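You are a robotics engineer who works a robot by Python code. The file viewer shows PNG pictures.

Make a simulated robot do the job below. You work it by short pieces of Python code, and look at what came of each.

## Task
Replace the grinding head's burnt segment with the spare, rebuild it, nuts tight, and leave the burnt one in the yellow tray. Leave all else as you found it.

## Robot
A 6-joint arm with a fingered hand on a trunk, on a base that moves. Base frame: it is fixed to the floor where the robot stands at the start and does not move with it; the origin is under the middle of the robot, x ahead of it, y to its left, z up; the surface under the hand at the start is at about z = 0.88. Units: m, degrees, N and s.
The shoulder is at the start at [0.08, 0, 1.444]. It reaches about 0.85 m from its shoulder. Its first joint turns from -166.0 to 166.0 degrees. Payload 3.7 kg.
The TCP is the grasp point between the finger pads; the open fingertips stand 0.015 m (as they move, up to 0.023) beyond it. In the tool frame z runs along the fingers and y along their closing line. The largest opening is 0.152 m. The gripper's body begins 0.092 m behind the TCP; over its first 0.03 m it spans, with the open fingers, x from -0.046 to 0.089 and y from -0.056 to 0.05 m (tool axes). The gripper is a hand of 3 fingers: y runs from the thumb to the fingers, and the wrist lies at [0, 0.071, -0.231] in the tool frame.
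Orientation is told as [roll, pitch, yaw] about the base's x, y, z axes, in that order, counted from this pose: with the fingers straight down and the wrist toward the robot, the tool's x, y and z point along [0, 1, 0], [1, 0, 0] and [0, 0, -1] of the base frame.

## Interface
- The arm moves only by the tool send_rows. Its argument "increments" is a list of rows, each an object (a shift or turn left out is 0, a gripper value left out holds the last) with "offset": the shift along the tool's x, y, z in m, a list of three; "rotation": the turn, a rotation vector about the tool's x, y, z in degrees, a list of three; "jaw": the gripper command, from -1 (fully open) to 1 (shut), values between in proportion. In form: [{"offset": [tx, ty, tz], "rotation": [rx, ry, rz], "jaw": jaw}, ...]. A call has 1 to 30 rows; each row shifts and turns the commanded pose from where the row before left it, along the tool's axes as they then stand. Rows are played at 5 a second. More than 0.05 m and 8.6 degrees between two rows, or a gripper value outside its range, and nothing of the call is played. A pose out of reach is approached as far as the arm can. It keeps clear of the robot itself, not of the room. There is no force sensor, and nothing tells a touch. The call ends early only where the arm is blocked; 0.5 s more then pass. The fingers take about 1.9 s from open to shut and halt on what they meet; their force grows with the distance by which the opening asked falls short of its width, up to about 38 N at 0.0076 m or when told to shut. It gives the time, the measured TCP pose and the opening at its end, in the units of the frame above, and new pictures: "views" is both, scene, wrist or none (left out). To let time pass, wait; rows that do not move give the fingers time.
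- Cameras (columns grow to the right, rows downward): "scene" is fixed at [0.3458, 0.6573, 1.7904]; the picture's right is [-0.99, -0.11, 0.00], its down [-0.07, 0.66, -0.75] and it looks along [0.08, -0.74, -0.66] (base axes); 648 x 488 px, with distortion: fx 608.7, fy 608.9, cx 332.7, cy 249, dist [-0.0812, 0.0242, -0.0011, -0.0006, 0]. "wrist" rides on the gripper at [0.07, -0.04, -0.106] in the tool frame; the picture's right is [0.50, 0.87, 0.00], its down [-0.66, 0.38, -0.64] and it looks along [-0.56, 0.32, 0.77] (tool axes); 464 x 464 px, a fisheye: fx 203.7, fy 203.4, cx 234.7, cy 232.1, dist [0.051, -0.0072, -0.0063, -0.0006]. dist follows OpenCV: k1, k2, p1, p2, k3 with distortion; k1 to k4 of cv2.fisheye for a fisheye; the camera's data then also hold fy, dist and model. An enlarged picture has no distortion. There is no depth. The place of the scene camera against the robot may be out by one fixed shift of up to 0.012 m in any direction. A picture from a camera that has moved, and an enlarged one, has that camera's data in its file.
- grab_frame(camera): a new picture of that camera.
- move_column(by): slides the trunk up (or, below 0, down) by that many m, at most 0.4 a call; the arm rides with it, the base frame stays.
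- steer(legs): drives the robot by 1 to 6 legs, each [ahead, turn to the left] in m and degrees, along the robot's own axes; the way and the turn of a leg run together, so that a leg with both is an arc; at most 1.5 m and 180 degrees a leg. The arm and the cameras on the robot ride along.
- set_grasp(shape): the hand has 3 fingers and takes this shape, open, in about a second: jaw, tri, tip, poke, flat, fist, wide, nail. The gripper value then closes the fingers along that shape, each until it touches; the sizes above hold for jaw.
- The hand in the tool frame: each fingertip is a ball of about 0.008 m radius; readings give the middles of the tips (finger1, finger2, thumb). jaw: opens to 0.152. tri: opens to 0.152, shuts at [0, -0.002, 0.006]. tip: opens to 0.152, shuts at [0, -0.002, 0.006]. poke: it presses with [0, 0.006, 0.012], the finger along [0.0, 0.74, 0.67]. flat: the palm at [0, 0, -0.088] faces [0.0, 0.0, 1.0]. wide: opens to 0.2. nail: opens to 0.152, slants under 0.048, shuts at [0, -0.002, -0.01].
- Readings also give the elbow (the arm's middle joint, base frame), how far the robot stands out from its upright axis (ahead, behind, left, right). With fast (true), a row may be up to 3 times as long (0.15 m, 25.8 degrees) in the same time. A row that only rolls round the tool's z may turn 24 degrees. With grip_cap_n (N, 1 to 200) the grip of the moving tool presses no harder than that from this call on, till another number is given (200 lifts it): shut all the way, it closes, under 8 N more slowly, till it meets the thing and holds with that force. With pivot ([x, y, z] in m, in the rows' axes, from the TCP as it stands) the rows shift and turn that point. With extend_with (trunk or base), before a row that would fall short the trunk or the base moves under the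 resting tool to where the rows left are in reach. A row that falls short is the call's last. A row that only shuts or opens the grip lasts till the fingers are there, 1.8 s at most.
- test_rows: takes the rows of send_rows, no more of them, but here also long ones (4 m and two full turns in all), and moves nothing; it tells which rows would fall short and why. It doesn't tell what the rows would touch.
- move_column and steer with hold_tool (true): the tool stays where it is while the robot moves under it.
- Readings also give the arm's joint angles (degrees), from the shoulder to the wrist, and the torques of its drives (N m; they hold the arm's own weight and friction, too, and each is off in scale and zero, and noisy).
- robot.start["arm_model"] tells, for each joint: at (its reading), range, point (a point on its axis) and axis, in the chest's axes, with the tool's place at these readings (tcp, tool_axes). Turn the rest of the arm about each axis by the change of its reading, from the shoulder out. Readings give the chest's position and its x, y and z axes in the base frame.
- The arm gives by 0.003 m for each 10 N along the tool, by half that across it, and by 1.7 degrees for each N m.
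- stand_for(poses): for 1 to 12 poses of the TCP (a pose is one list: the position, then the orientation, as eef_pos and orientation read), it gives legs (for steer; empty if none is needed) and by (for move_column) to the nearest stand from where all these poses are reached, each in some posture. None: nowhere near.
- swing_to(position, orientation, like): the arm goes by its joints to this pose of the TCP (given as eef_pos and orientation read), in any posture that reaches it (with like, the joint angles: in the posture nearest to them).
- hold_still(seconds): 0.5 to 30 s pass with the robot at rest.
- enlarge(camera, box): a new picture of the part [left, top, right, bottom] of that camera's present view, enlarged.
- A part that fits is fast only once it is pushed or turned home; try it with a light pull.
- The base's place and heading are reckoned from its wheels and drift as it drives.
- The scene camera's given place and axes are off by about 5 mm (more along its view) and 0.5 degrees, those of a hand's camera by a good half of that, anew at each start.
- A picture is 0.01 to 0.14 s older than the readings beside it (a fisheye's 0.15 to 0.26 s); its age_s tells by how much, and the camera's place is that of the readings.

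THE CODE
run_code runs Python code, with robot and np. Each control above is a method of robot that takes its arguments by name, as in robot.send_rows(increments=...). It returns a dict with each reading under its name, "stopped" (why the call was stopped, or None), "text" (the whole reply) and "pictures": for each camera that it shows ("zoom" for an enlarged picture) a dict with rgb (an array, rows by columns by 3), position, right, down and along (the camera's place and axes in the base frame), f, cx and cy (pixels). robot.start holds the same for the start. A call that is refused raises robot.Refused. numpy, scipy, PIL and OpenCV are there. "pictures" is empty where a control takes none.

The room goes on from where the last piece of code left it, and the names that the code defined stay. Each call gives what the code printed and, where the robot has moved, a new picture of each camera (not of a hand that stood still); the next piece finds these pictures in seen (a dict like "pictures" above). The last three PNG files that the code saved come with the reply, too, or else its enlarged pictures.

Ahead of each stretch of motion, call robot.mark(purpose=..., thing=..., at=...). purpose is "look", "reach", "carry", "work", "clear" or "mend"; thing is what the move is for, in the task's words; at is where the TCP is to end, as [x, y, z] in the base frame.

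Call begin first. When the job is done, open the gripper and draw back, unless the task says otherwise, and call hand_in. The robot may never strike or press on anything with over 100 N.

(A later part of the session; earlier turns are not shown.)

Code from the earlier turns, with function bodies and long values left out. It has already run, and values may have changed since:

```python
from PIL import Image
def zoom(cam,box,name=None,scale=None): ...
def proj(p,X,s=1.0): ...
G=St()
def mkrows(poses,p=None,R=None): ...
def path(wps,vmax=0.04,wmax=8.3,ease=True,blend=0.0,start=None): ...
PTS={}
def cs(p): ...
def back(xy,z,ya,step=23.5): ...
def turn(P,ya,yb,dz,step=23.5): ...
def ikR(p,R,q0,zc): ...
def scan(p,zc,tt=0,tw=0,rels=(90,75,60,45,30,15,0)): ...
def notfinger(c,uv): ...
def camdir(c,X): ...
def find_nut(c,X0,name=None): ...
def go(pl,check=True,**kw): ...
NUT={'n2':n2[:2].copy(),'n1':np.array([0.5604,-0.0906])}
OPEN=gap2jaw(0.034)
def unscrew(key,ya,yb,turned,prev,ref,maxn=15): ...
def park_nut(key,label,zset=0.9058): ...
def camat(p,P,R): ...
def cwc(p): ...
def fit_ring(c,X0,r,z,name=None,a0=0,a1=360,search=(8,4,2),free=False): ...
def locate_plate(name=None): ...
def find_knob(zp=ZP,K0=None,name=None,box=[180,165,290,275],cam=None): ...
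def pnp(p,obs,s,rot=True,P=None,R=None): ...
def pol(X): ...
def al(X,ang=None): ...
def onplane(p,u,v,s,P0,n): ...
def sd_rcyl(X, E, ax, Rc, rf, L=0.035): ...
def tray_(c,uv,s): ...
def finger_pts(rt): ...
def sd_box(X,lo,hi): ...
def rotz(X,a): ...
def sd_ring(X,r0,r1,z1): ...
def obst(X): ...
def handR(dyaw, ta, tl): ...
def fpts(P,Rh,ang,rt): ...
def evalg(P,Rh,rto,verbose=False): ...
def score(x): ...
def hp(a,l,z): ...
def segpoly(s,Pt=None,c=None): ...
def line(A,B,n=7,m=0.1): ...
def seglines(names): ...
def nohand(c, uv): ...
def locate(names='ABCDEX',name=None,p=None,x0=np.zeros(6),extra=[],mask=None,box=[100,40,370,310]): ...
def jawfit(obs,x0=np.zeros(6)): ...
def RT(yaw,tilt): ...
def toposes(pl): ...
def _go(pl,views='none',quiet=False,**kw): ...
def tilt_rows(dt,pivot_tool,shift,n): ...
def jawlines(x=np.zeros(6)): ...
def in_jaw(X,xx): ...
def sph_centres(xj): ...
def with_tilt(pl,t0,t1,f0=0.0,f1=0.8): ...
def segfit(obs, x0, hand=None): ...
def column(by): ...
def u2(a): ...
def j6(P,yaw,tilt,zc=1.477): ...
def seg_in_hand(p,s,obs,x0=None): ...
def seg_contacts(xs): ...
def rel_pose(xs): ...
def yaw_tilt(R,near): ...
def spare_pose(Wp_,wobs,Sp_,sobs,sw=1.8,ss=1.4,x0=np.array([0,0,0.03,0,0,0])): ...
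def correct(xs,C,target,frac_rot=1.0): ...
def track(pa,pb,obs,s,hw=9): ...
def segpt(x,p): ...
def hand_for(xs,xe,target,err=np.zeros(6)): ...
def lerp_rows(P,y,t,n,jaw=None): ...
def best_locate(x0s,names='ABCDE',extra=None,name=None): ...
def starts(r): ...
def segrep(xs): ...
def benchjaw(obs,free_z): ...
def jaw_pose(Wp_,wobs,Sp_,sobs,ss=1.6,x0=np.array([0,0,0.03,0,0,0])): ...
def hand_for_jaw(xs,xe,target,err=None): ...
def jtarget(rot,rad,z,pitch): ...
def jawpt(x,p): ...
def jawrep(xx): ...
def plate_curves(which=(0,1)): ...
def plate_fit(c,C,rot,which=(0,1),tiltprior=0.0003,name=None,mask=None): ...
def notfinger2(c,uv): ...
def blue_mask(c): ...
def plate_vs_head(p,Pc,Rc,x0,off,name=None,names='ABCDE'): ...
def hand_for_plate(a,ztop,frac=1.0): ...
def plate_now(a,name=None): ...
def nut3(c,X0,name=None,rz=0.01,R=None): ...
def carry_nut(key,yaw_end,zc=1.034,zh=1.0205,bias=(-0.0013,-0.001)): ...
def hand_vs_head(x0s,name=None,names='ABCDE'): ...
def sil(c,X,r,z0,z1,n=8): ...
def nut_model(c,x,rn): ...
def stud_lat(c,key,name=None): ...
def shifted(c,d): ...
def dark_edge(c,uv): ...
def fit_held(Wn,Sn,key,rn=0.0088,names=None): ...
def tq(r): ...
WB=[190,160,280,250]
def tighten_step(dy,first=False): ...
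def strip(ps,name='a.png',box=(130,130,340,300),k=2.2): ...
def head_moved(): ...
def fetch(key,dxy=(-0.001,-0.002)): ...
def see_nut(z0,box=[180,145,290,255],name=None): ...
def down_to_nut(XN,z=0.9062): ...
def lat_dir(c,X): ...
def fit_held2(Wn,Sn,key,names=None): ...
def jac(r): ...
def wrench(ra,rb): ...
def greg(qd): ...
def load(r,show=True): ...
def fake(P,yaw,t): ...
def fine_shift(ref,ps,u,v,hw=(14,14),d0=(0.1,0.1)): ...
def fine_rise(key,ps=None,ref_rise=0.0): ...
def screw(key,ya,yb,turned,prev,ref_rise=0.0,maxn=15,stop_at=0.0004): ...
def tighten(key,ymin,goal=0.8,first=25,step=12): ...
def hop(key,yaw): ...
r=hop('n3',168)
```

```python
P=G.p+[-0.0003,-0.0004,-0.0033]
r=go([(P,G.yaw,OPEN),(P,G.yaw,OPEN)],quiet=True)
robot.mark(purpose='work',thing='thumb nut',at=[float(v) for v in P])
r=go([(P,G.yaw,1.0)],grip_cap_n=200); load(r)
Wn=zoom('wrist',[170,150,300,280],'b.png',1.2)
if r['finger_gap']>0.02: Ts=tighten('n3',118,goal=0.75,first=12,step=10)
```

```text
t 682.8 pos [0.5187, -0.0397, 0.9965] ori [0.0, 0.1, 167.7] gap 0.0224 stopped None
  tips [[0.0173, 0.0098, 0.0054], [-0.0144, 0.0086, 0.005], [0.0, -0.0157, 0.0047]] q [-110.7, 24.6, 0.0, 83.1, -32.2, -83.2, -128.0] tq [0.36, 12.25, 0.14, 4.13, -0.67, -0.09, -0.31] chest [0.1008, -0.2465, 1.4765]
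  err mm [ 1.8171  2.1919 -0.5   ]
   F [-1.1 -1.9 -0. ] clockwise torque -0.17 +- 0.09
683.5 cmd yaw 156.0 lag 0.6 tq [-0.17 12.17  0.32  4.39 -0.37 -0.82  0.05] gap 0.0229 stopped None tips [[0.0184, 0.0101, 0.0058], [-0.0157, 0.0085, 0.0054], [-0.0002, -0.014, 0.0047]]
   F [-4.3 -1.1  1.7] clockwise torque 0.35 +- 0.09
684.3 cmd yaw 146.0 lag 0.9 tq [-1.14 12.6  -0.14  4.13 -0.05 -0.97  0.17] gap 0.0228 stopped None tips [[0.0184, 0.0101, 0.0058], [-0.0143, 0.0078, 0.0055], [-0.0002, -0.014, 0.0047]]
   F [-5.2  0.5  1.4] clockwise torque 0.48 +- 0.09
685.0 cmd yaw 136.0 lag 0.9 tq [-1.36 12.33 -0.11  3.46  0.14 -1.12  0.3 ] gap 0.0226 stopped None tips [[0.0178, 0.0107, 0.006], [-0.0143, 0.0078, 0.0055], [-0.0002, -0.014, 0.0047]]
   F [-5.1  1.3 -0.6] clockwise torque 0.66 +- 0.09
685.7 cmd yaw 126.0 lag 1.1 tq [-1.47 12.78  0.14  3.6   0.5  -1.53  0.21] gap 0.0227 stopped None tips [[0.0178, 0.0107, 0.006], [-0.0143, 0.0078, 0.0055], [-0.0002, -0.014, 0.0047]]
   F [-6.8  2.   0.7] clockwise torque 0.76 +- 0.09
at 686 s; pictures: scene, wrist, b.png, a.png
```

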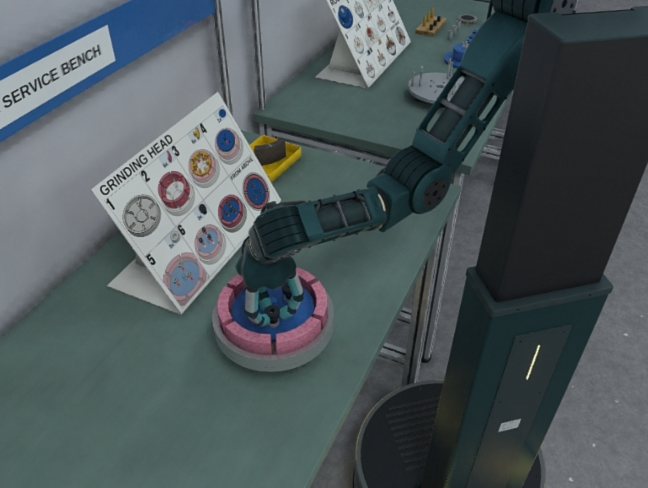

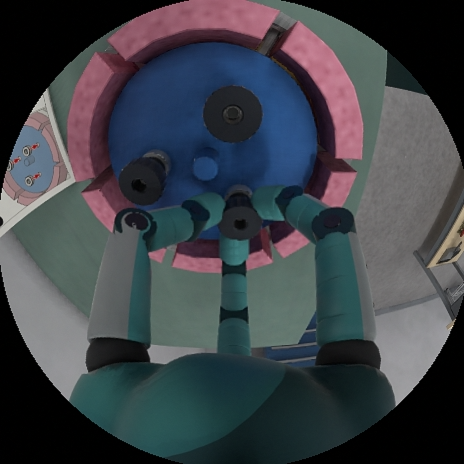

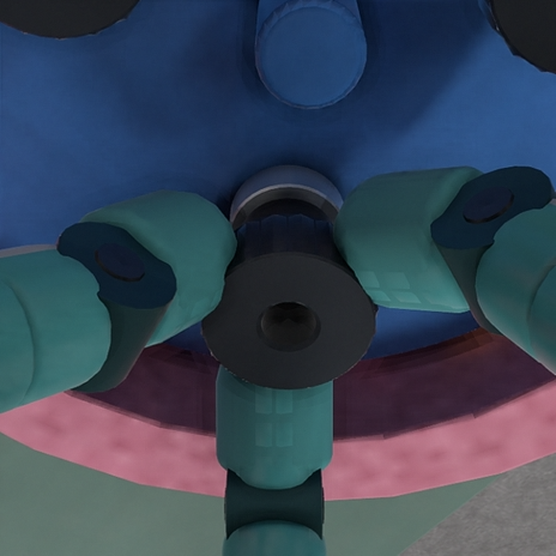

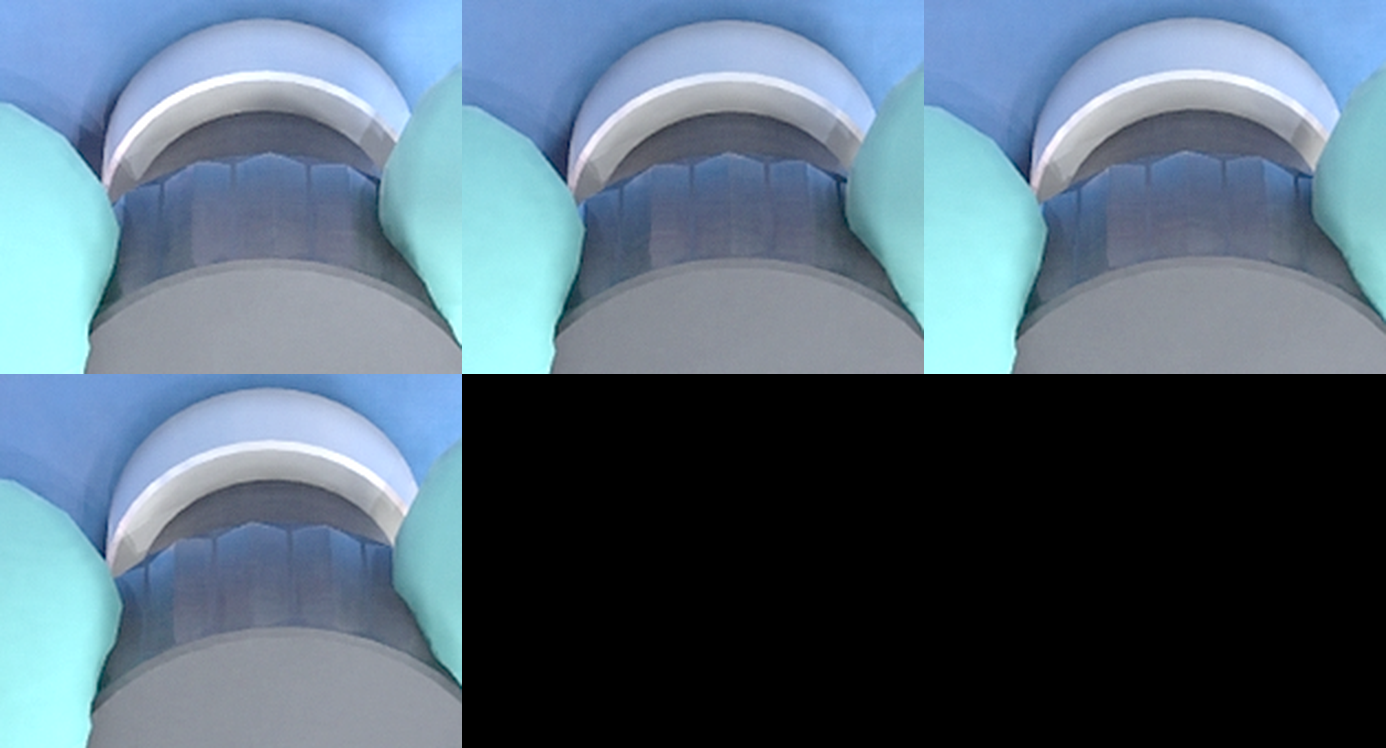

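```python
print('held',fine_rise('n3'))
A_=zoom('wrist',WB); SA_=zoom('scene',[255,298,291,330])
robot.mark(purpose='clear',thing='thumb nut',at=[float(G.p[0]),float(G.p[1]),1.02])
r=go([(G.p+[0,0,0.001],G.yaw,OPEN),(G.p+[0,0,0.003],G.yaw,OPEN),(G.p+[0,0,0.005],G.yaw,OPEN)]); load(r)
print('free',fine_rise('n3'))
B_=zoom('wrist',WB); SB_=zoom('scene',[255,298,291,330])
strip([A_,B_],'a.png',box=(110,110,380,330),k=2.4)
o=Image.new('RGB',(1296,488))
for i,p in enumerate((SA_,SB_)): o.paste(Image.fromarray((np.clip((p['rgb']/255.)**0.6*1.5,0,1)*255).astype(np.uint8)),(648*i,0))
o.save('b.png')
```

```text
held (-0.265, 0.987)
t 686.8 pos [0.5164, -0.0421, 0.9994] ori [0.0, -0.2, 126.0] gap 0.0338 stopped None
  tips [[0.0223, 0.0134, 0.0061], [-0.0194, 0.0112, 0.005], [0.0004, -0.0222, 0.0056]] q [-112.1, 33.5, 0.0, 68.5, -40.8, -104.5, -91.5] tq [-0.61, 14.44, -0.23, 4.27, -0.51, -0.14, 0.08] chest [0.1001, -0.2471, 1.4766]
  err mm [-0.4829 -0.2081 -2.2   ]
   F [-0.8  0.9  0.6] clockwise torque 0.07 +- 0.09
free (-0.265, 0.987)
at 687 s; pictures: scene, wrist, a.png, b.png
```

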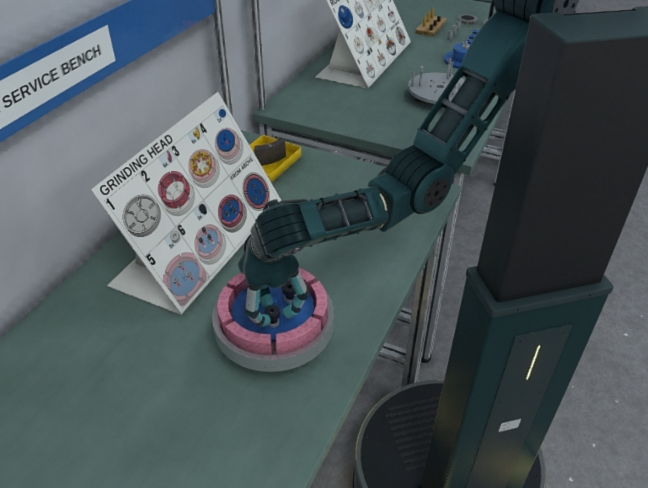

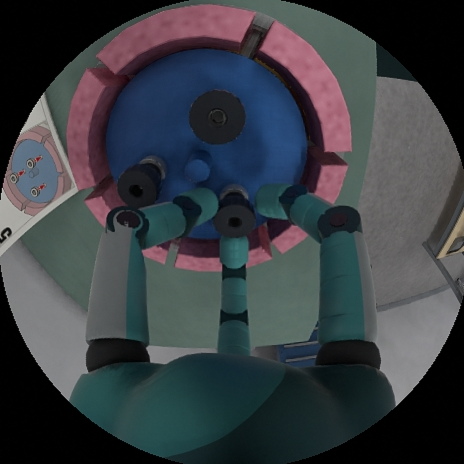

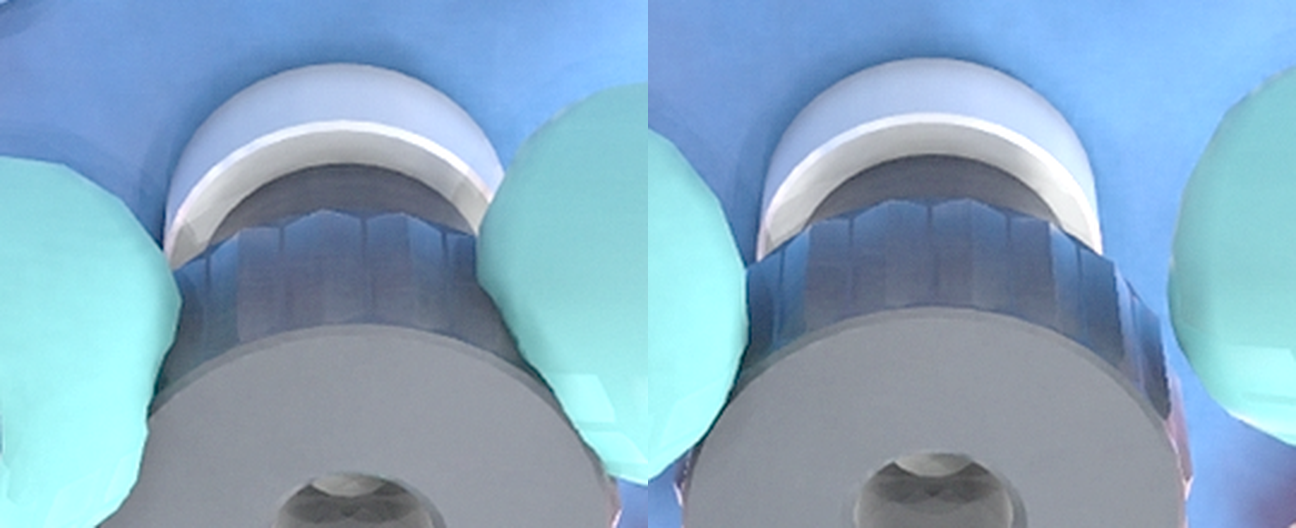

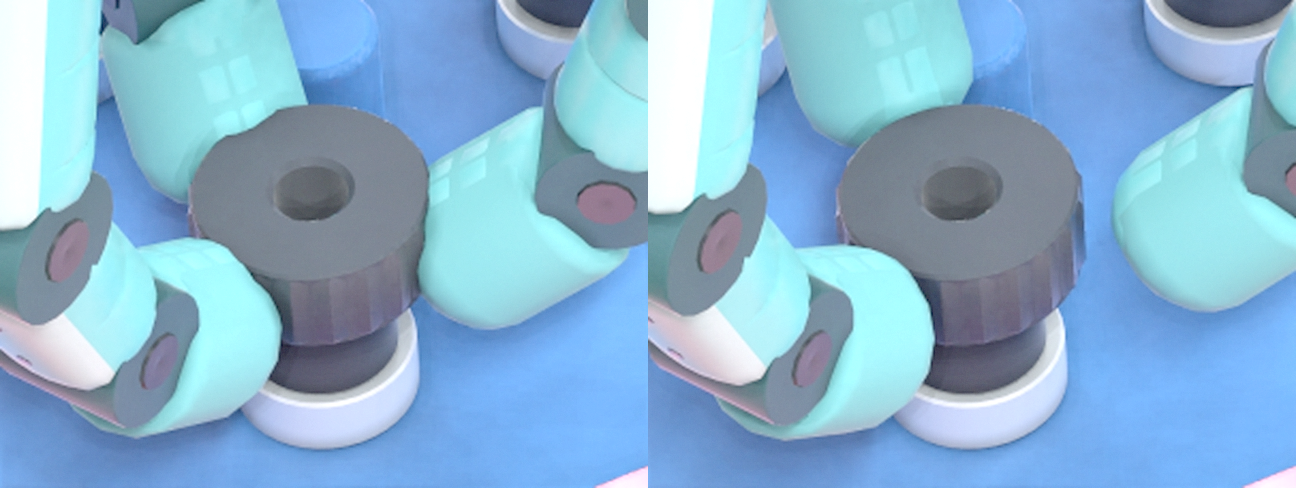

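```python
def hop2(key,yaw,z=0.9975):
    p0=G.p.copy(); y0=G.yaw; c=NUT[key]
    robot.mark(purpose='reach',thing='thumb nut',at=[float(c[0]),float(c[1]),z])
    d=np.r_[c-p0[:2],0]; dy=yaw-y0; A=np.r_[p0[:2],0]
    W=[(0,1.010,0.03),(0.02,1.019,0.10),(0.2,1.024,0.24),(0.45,1.025,0.39),(0.7,1.025,0.54),(0.92,1.024,0.69),(1,1.020,0.86),(1,1.011,1),(1,1.002,1),(1,z,1)]
    r=go([(A+d*f+[0,0,z_],y0+dy*g,OPEN) for f,z_,g in W]); load(r); return r
r=hop2('n1',166)
print(fine_rise('n3'),fine_rise('n2',ref_rise=0.0003))
XN=see_nut(G.p[2]+0.001,[180,170,290,280],'a.png')
```

```text
t 689.2 pos [0.5607, -0.09, 0.997] ori [0.4, -0.2, 165.8] gap 0.0347 stopped None
  tips [[0.0223, 0.0134, 0.0061], [-0.0213, 0.0124, 0.0065], [-0.0001, -0.0248, 0.0066]] q [-102.3, 25.6, 0.0, 81.5, -29.4, -79.9, -133.4] tq [-0.58, 12.97, 0.07, 4.7, -0.56, 0.32, 0.16] chest [0.1002, -0.2471, 1.4766]
  err mm [-0.7  0.2 -0.5]
   F [-0.   0.3 -0.3] clockwise torque 0.16 +- 0.09
(-0.099, 0.979) (-0.196, 0.968)
nut top [ 0.5624 -0.0879  0.9974] rel [ 1.   2.3 -0.1] (0.4821571628503749, 62, 89)
at 689 s; pictures: scene, wrist, a.png
```

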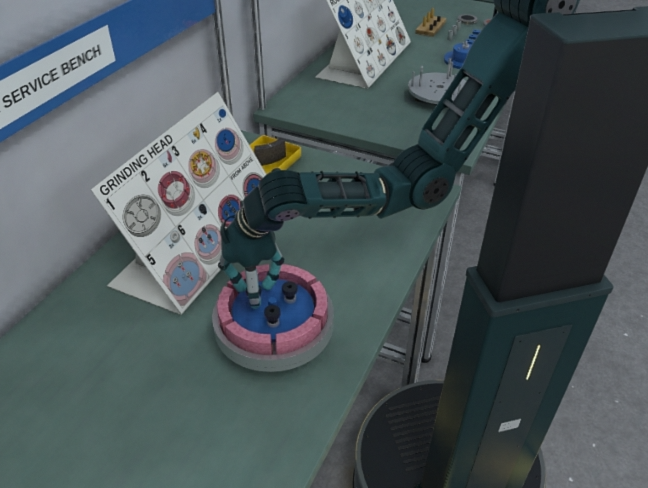

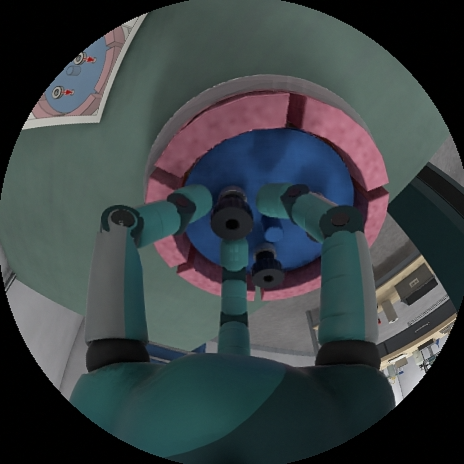

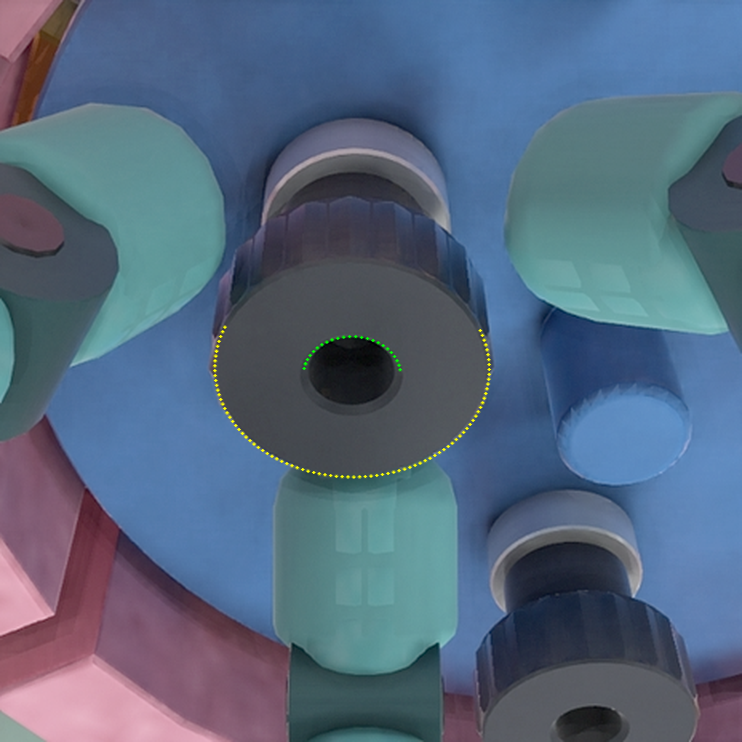

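```python
SC_=zoom('scene',[255,298,291,330])
o=Image.new('RGB',(1296,900))
for i,p in enumerate((SB_,SC_)): o.paste(Image.fromarray((np.clip((p['rgb']/255.)**0.6*1.6,0,1)*255).astype(np.uint8)).crop((240,90,456,390)).resize((648,900),Image.LANCZOS),(648*i,0))
o.save('b.png')
for nm,(u,v),hw in [('knurls',(345,305),(45,18)),('front top edge',(335,277),(35,10)),('back right edge',(385,118),(16,14)),('hole',(313,193),(50,35)),('spacer',(345,430),(40,20))]:
    print(nm,fine_shift(SB_,[SC_],u,v,hw))
c=cs(SB_); print(proj(c,PTS['n3']+[0,0,0.001])-proj(c,PTS['n3']))
```

```text
knurls (array([-0.23, -0.86]), 0.953)
front top edge (array([ 0.28, -0.77]), 0.905)
back right edge (array([-1.04, -2.01]), 0.985)
hole (array([ 0.61, -0.79]), 0.981)
spacer (array([-0.47, -0.7 ]), 0.999)
[[-0.4915 -5.8877]]
at 689 s; pictures: b.png
```

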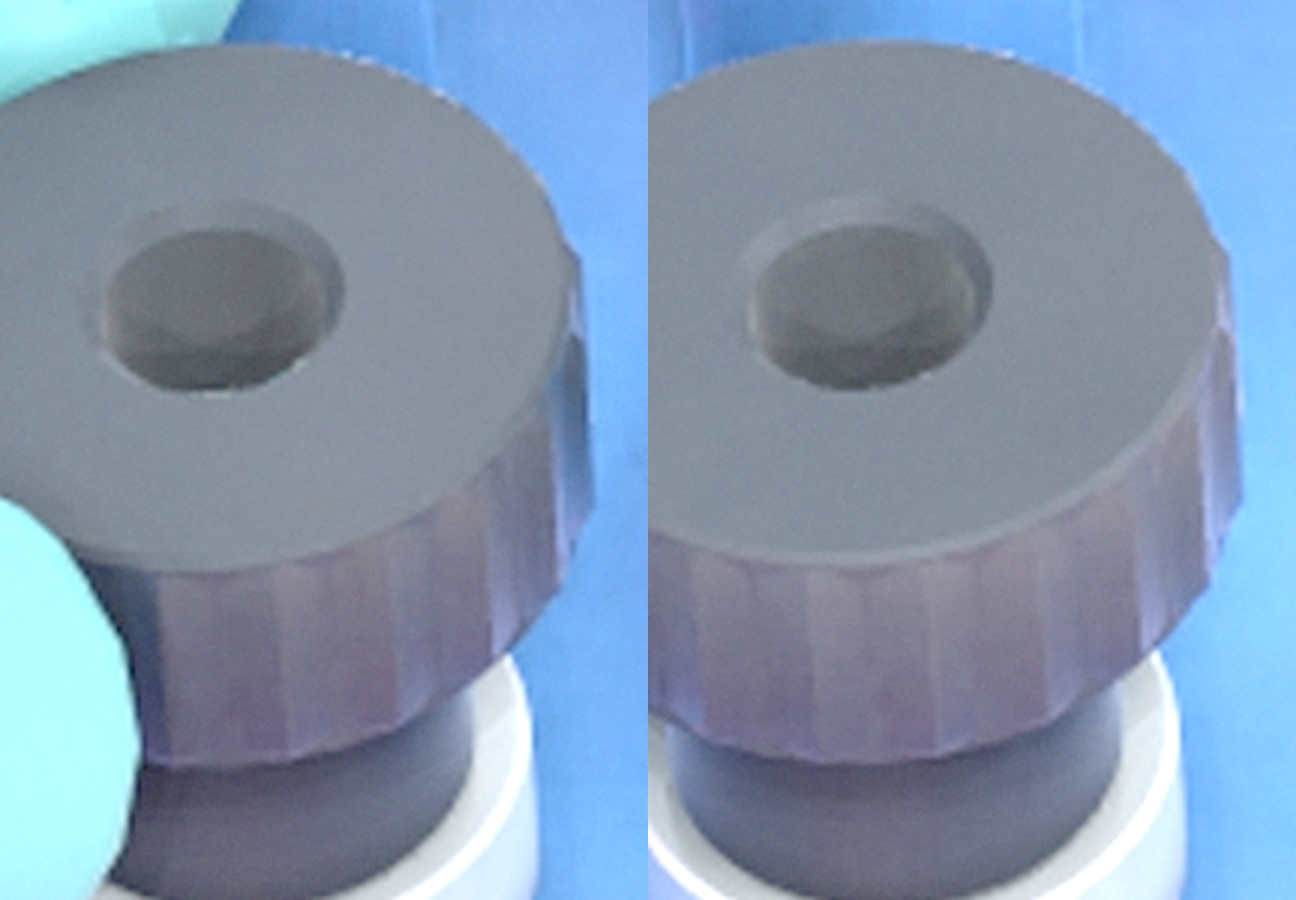

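```python
P=G.p+[0.0011,0.0009,-0.0002]
r=go([(P,G.yaw,OPEN),(P,G.yaw,OPEN)],quiet=True)
robot.mark(purpose='work',thing='thumb nut',at=[float(v) for v in P])
r=go([(P,G.yaw,1.0)],grip_cap_n=200); load(r)
Wn=zoom('wrist',[170,150,300,280],'b.png',1.2)
if r['finger_gap']>0.02: Ts=tighten('n1',124,goal=0.72,first=12,step=10)
```

```text
t 691.6 pos [0.5645, -0.0903, 0.9966] ori [0.4, -0.2, 165.8] gap 0.0238 stopped None
  tips [[0.0161, 0.0094, 0.005], [-0.016, 0.009, 0.005], [-0.0002, -0.0181, 0.0046]] q [-102.3, 25.7, 0.0, 81.4, -29.4, -79.8, -133.3] tq [-0.27, 12.57, 0.03, 5.02, -0.38, -0.2, -0.12] chest [0.1036, -0.2453, 1.4768]
  err mm [ 2.  -1.  -0.7]
   F [-3.1 -0.8  2.2] clockwise torque -0.02 +- 0.09
692.4 cmd yaw 154.0 lag 0.6 tq [-1.4  15.87 -0.08  5.71  0.22  0.24  0.4 ] gap 0.0238 stopped None tips [[0.0137, 0.0083, 0.0054], [-0.0169, 0.0101, 0.0064], [-0.0001, -0.0168, 0.0034]]
   F [-2.5  3.7  4.1] clockwise torque 0.2 +- 0.09
693.0 cmd yaw 144.0 lag 0.7 tq [-1.93 15.92 -0.39  5.83  0.14  0.56  0.95] gap 0.0239 stopped None tips [[0.0124, 0.0079, 0.0045], [-0.0187, 0.0099, 0.0067], [-0.0001, -0.0168, 0.0034]]
   F [0.1 5.7 1.8] clockwise torque 0.61 +- 0.09
693.6 cmd yaw 134.0 lag 1.2 tq [-2.19 16.9  -0.48  6.26  0.23  0.79  1.18] gap 0.024 stopped None tips [[0.0124, 0.0079, 0.0045], [-0.0187, 0.0099, 0.0067], [-0.0001, -0.0168, 0.0034]]
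   F [1.4 7.3 1.7] clockwise torque 0.71 +- 0.09
694.2 cmd yaw 124.0 lag 1.2 tq [ 0.63 16.23  0.34  4.75 -1.02  0.1   0.65] gap 0.0251 stopped None tips [[0.0132, 0.0071, 0.0045], [-0.0138, 0.0083, 0.0052], [0.0004, -0.0213, 0.0044]]
   F [2.  0.8 1.3] clockwise torque 0.56 +- 0.09
no more rise
at 694 s; pictures: scene, wrist, b.png, a.png
```

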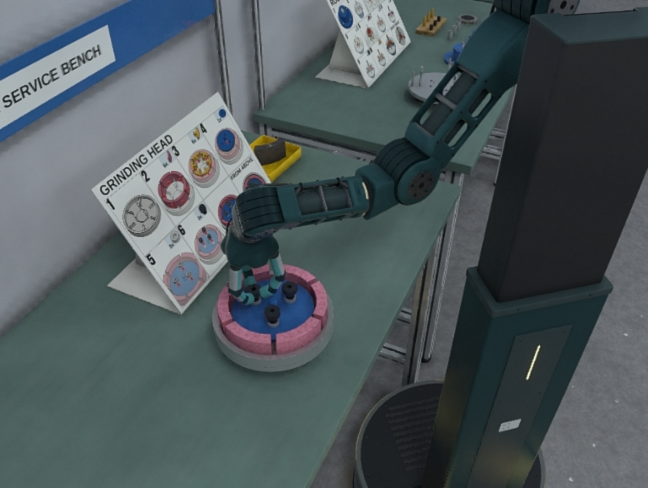

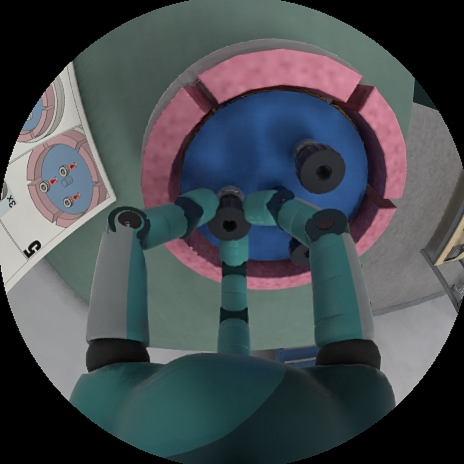

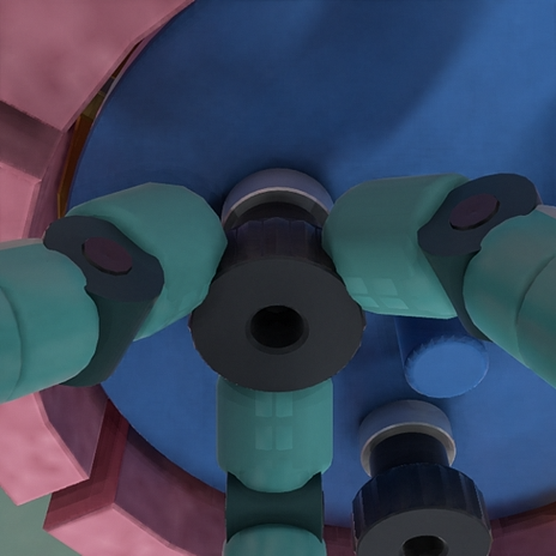

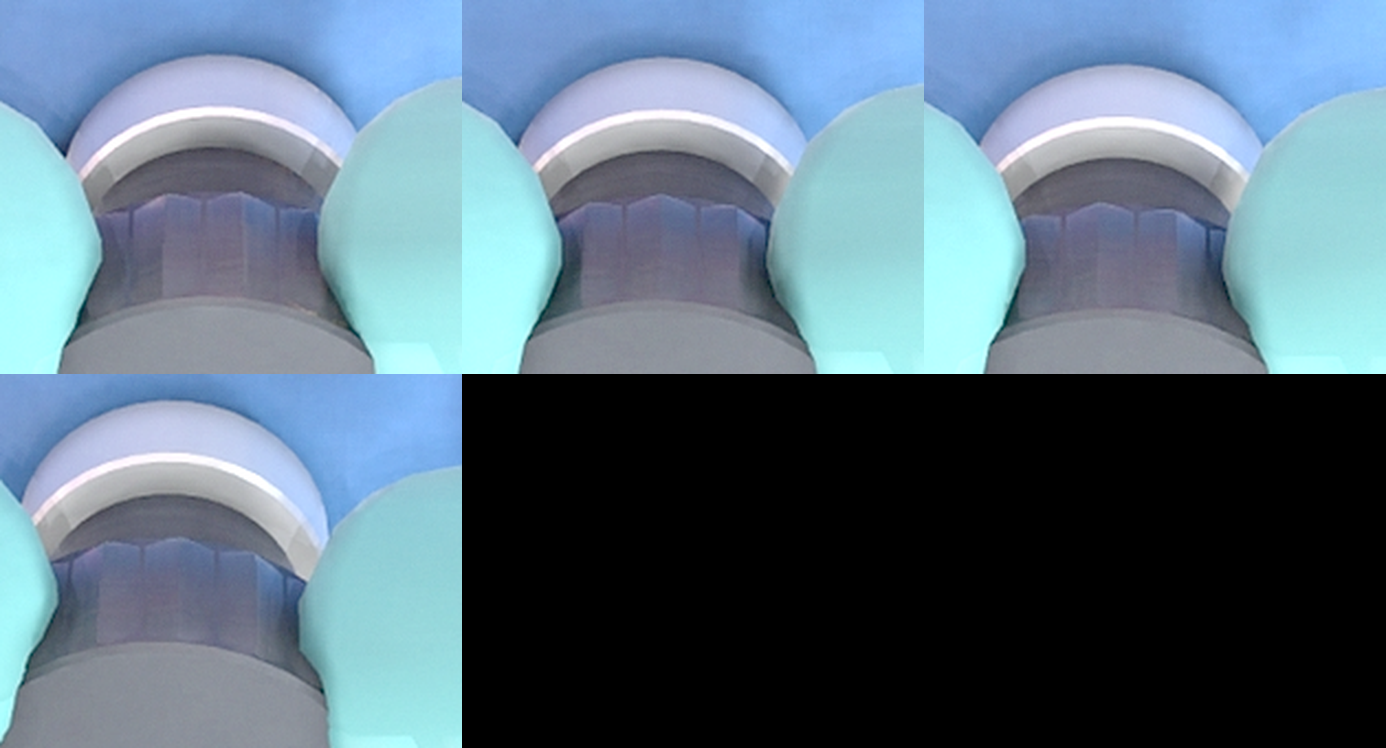

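```python
p0=G.p.copy(); y0=G.yaw; PE=np.array([0.43,-0.30,1.10])
robot.mark(purpose='clear',thing='thumb nut',at=[float(v) for v in PE])
r=go([(p0+[0,0,0.001],y0,OPEN),(p0+[0,0,0.003],y0,OPEN),(p0+[0,0,0.005],y0,OPEN)]); load(r)
p1=G.p.copy()
up=[(p1+[0,0,0.007],y0,OPEN),(p1+[0,0,0.020],y0+1,OPEN)]
pl=path([(p1+[-0.006,-0.012,0.042],y0+7,OPEN),(PE,150,0.0)],start=up[-1],blend=0.7,vmax=0.036)
t=robot.test_rows(increments=mkrows(toposes(up+pl)))['text']; print(t)
if 'every row is in reach' in t and r['finger_gap']>0.031:
    r=go(up+pl)
    F1=zoom('scene',[215,250,335,375],'a.png',1.7); F2=zoom('scene',[225,120,325,195],'b.png',1.3)
    print(fine_rise('n1'),fine_rise('n2',ref_rise=0.0003),fine_rise('n3'))
```

```text
t 696.0 pos [0.5618, -0.0879, 1.0019] ori [0.2, -0.1, 124.0] gap 0.0334 stopped None
  tips [[0.0169, 0.0106, 0.0033], [-0.0173, 0.0104, 0.0044], [-0.0001, -0.0228, 0.0049]] q [-104.4, 35.1, 0.0, 65.7, -40.7, -100.0, -95.2] tq [0.14, 14.9, -0.64, 4.45, -0.7, 0.31, 0.2] chest [0.1024, -0.2473, 1.4767]
  err mm [-0.7  1.4  0. ]
   F [ 1.3  0.8 -0.5] clockwise torque 0.02 +- 0.09
every row is in reach
fingertips at the last pose, as now bent (base frame): [[0.413, -0.31, 1.096], [0.429, -0.279, 1.095], [0.45, -0.311, 1.095]]
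t 698.9 pos [0.4285, -0.3, 1.1005] ori [0.3, 0.0, 149.7] gap 0.0748 stopped None
  tips [[0.0398, 0.0228, 0.0066], [-0.0409, 0.0224, 0.0054], [0.0001, -0.0455, 0.0061]] q [-81.5, 4.6, 0.0, 139.6, -28.6, -110.6, -154.6] tq [-0.04, 6.36, 0.22, 3.25, -0.21, 0.53, 0.06] chest [0.1029, -0.2472, 1.4767]
  err mm [-1.5  0.   0.5]
(-0.14, 0.99) (-0.155, 0.979) (-0.063, 0.99)
at 699 s; pictures: scene, wrist, a.png, b.png
```

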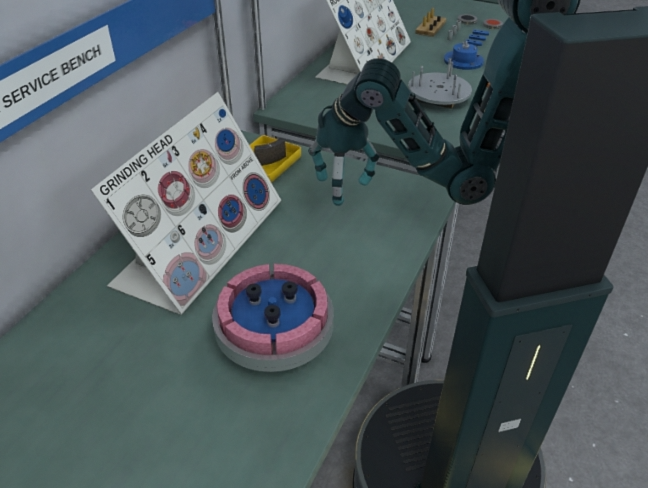

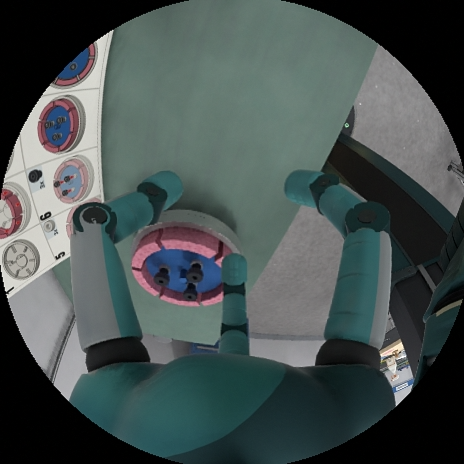

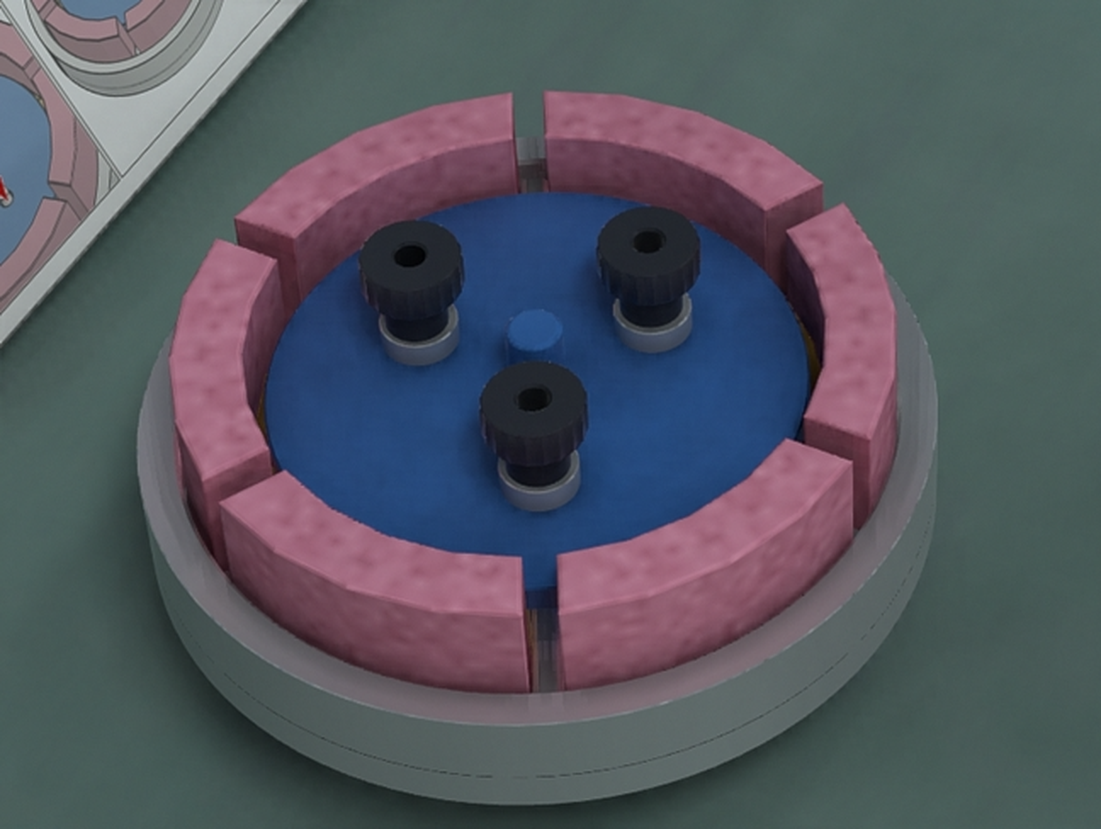

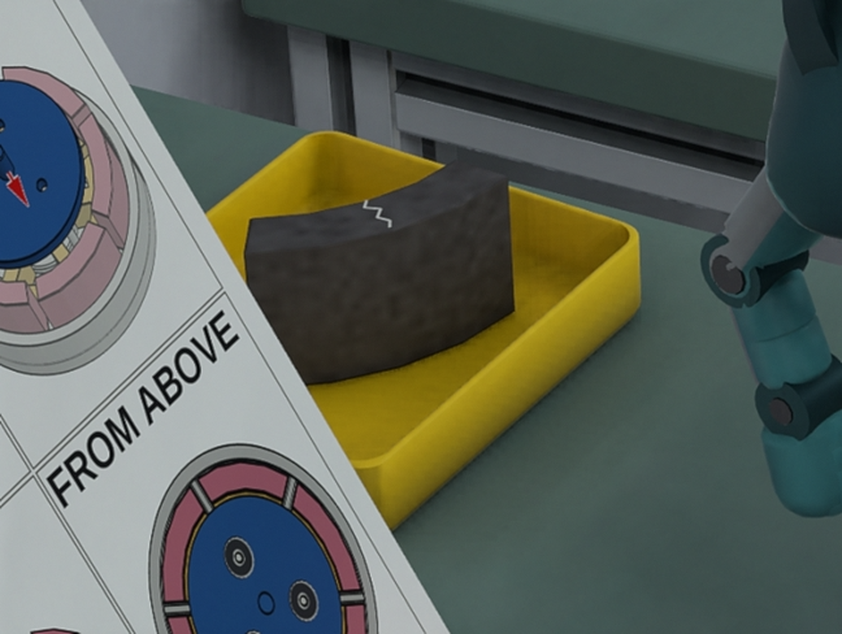

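Request:
hand_in()

```text
Handed in.
```

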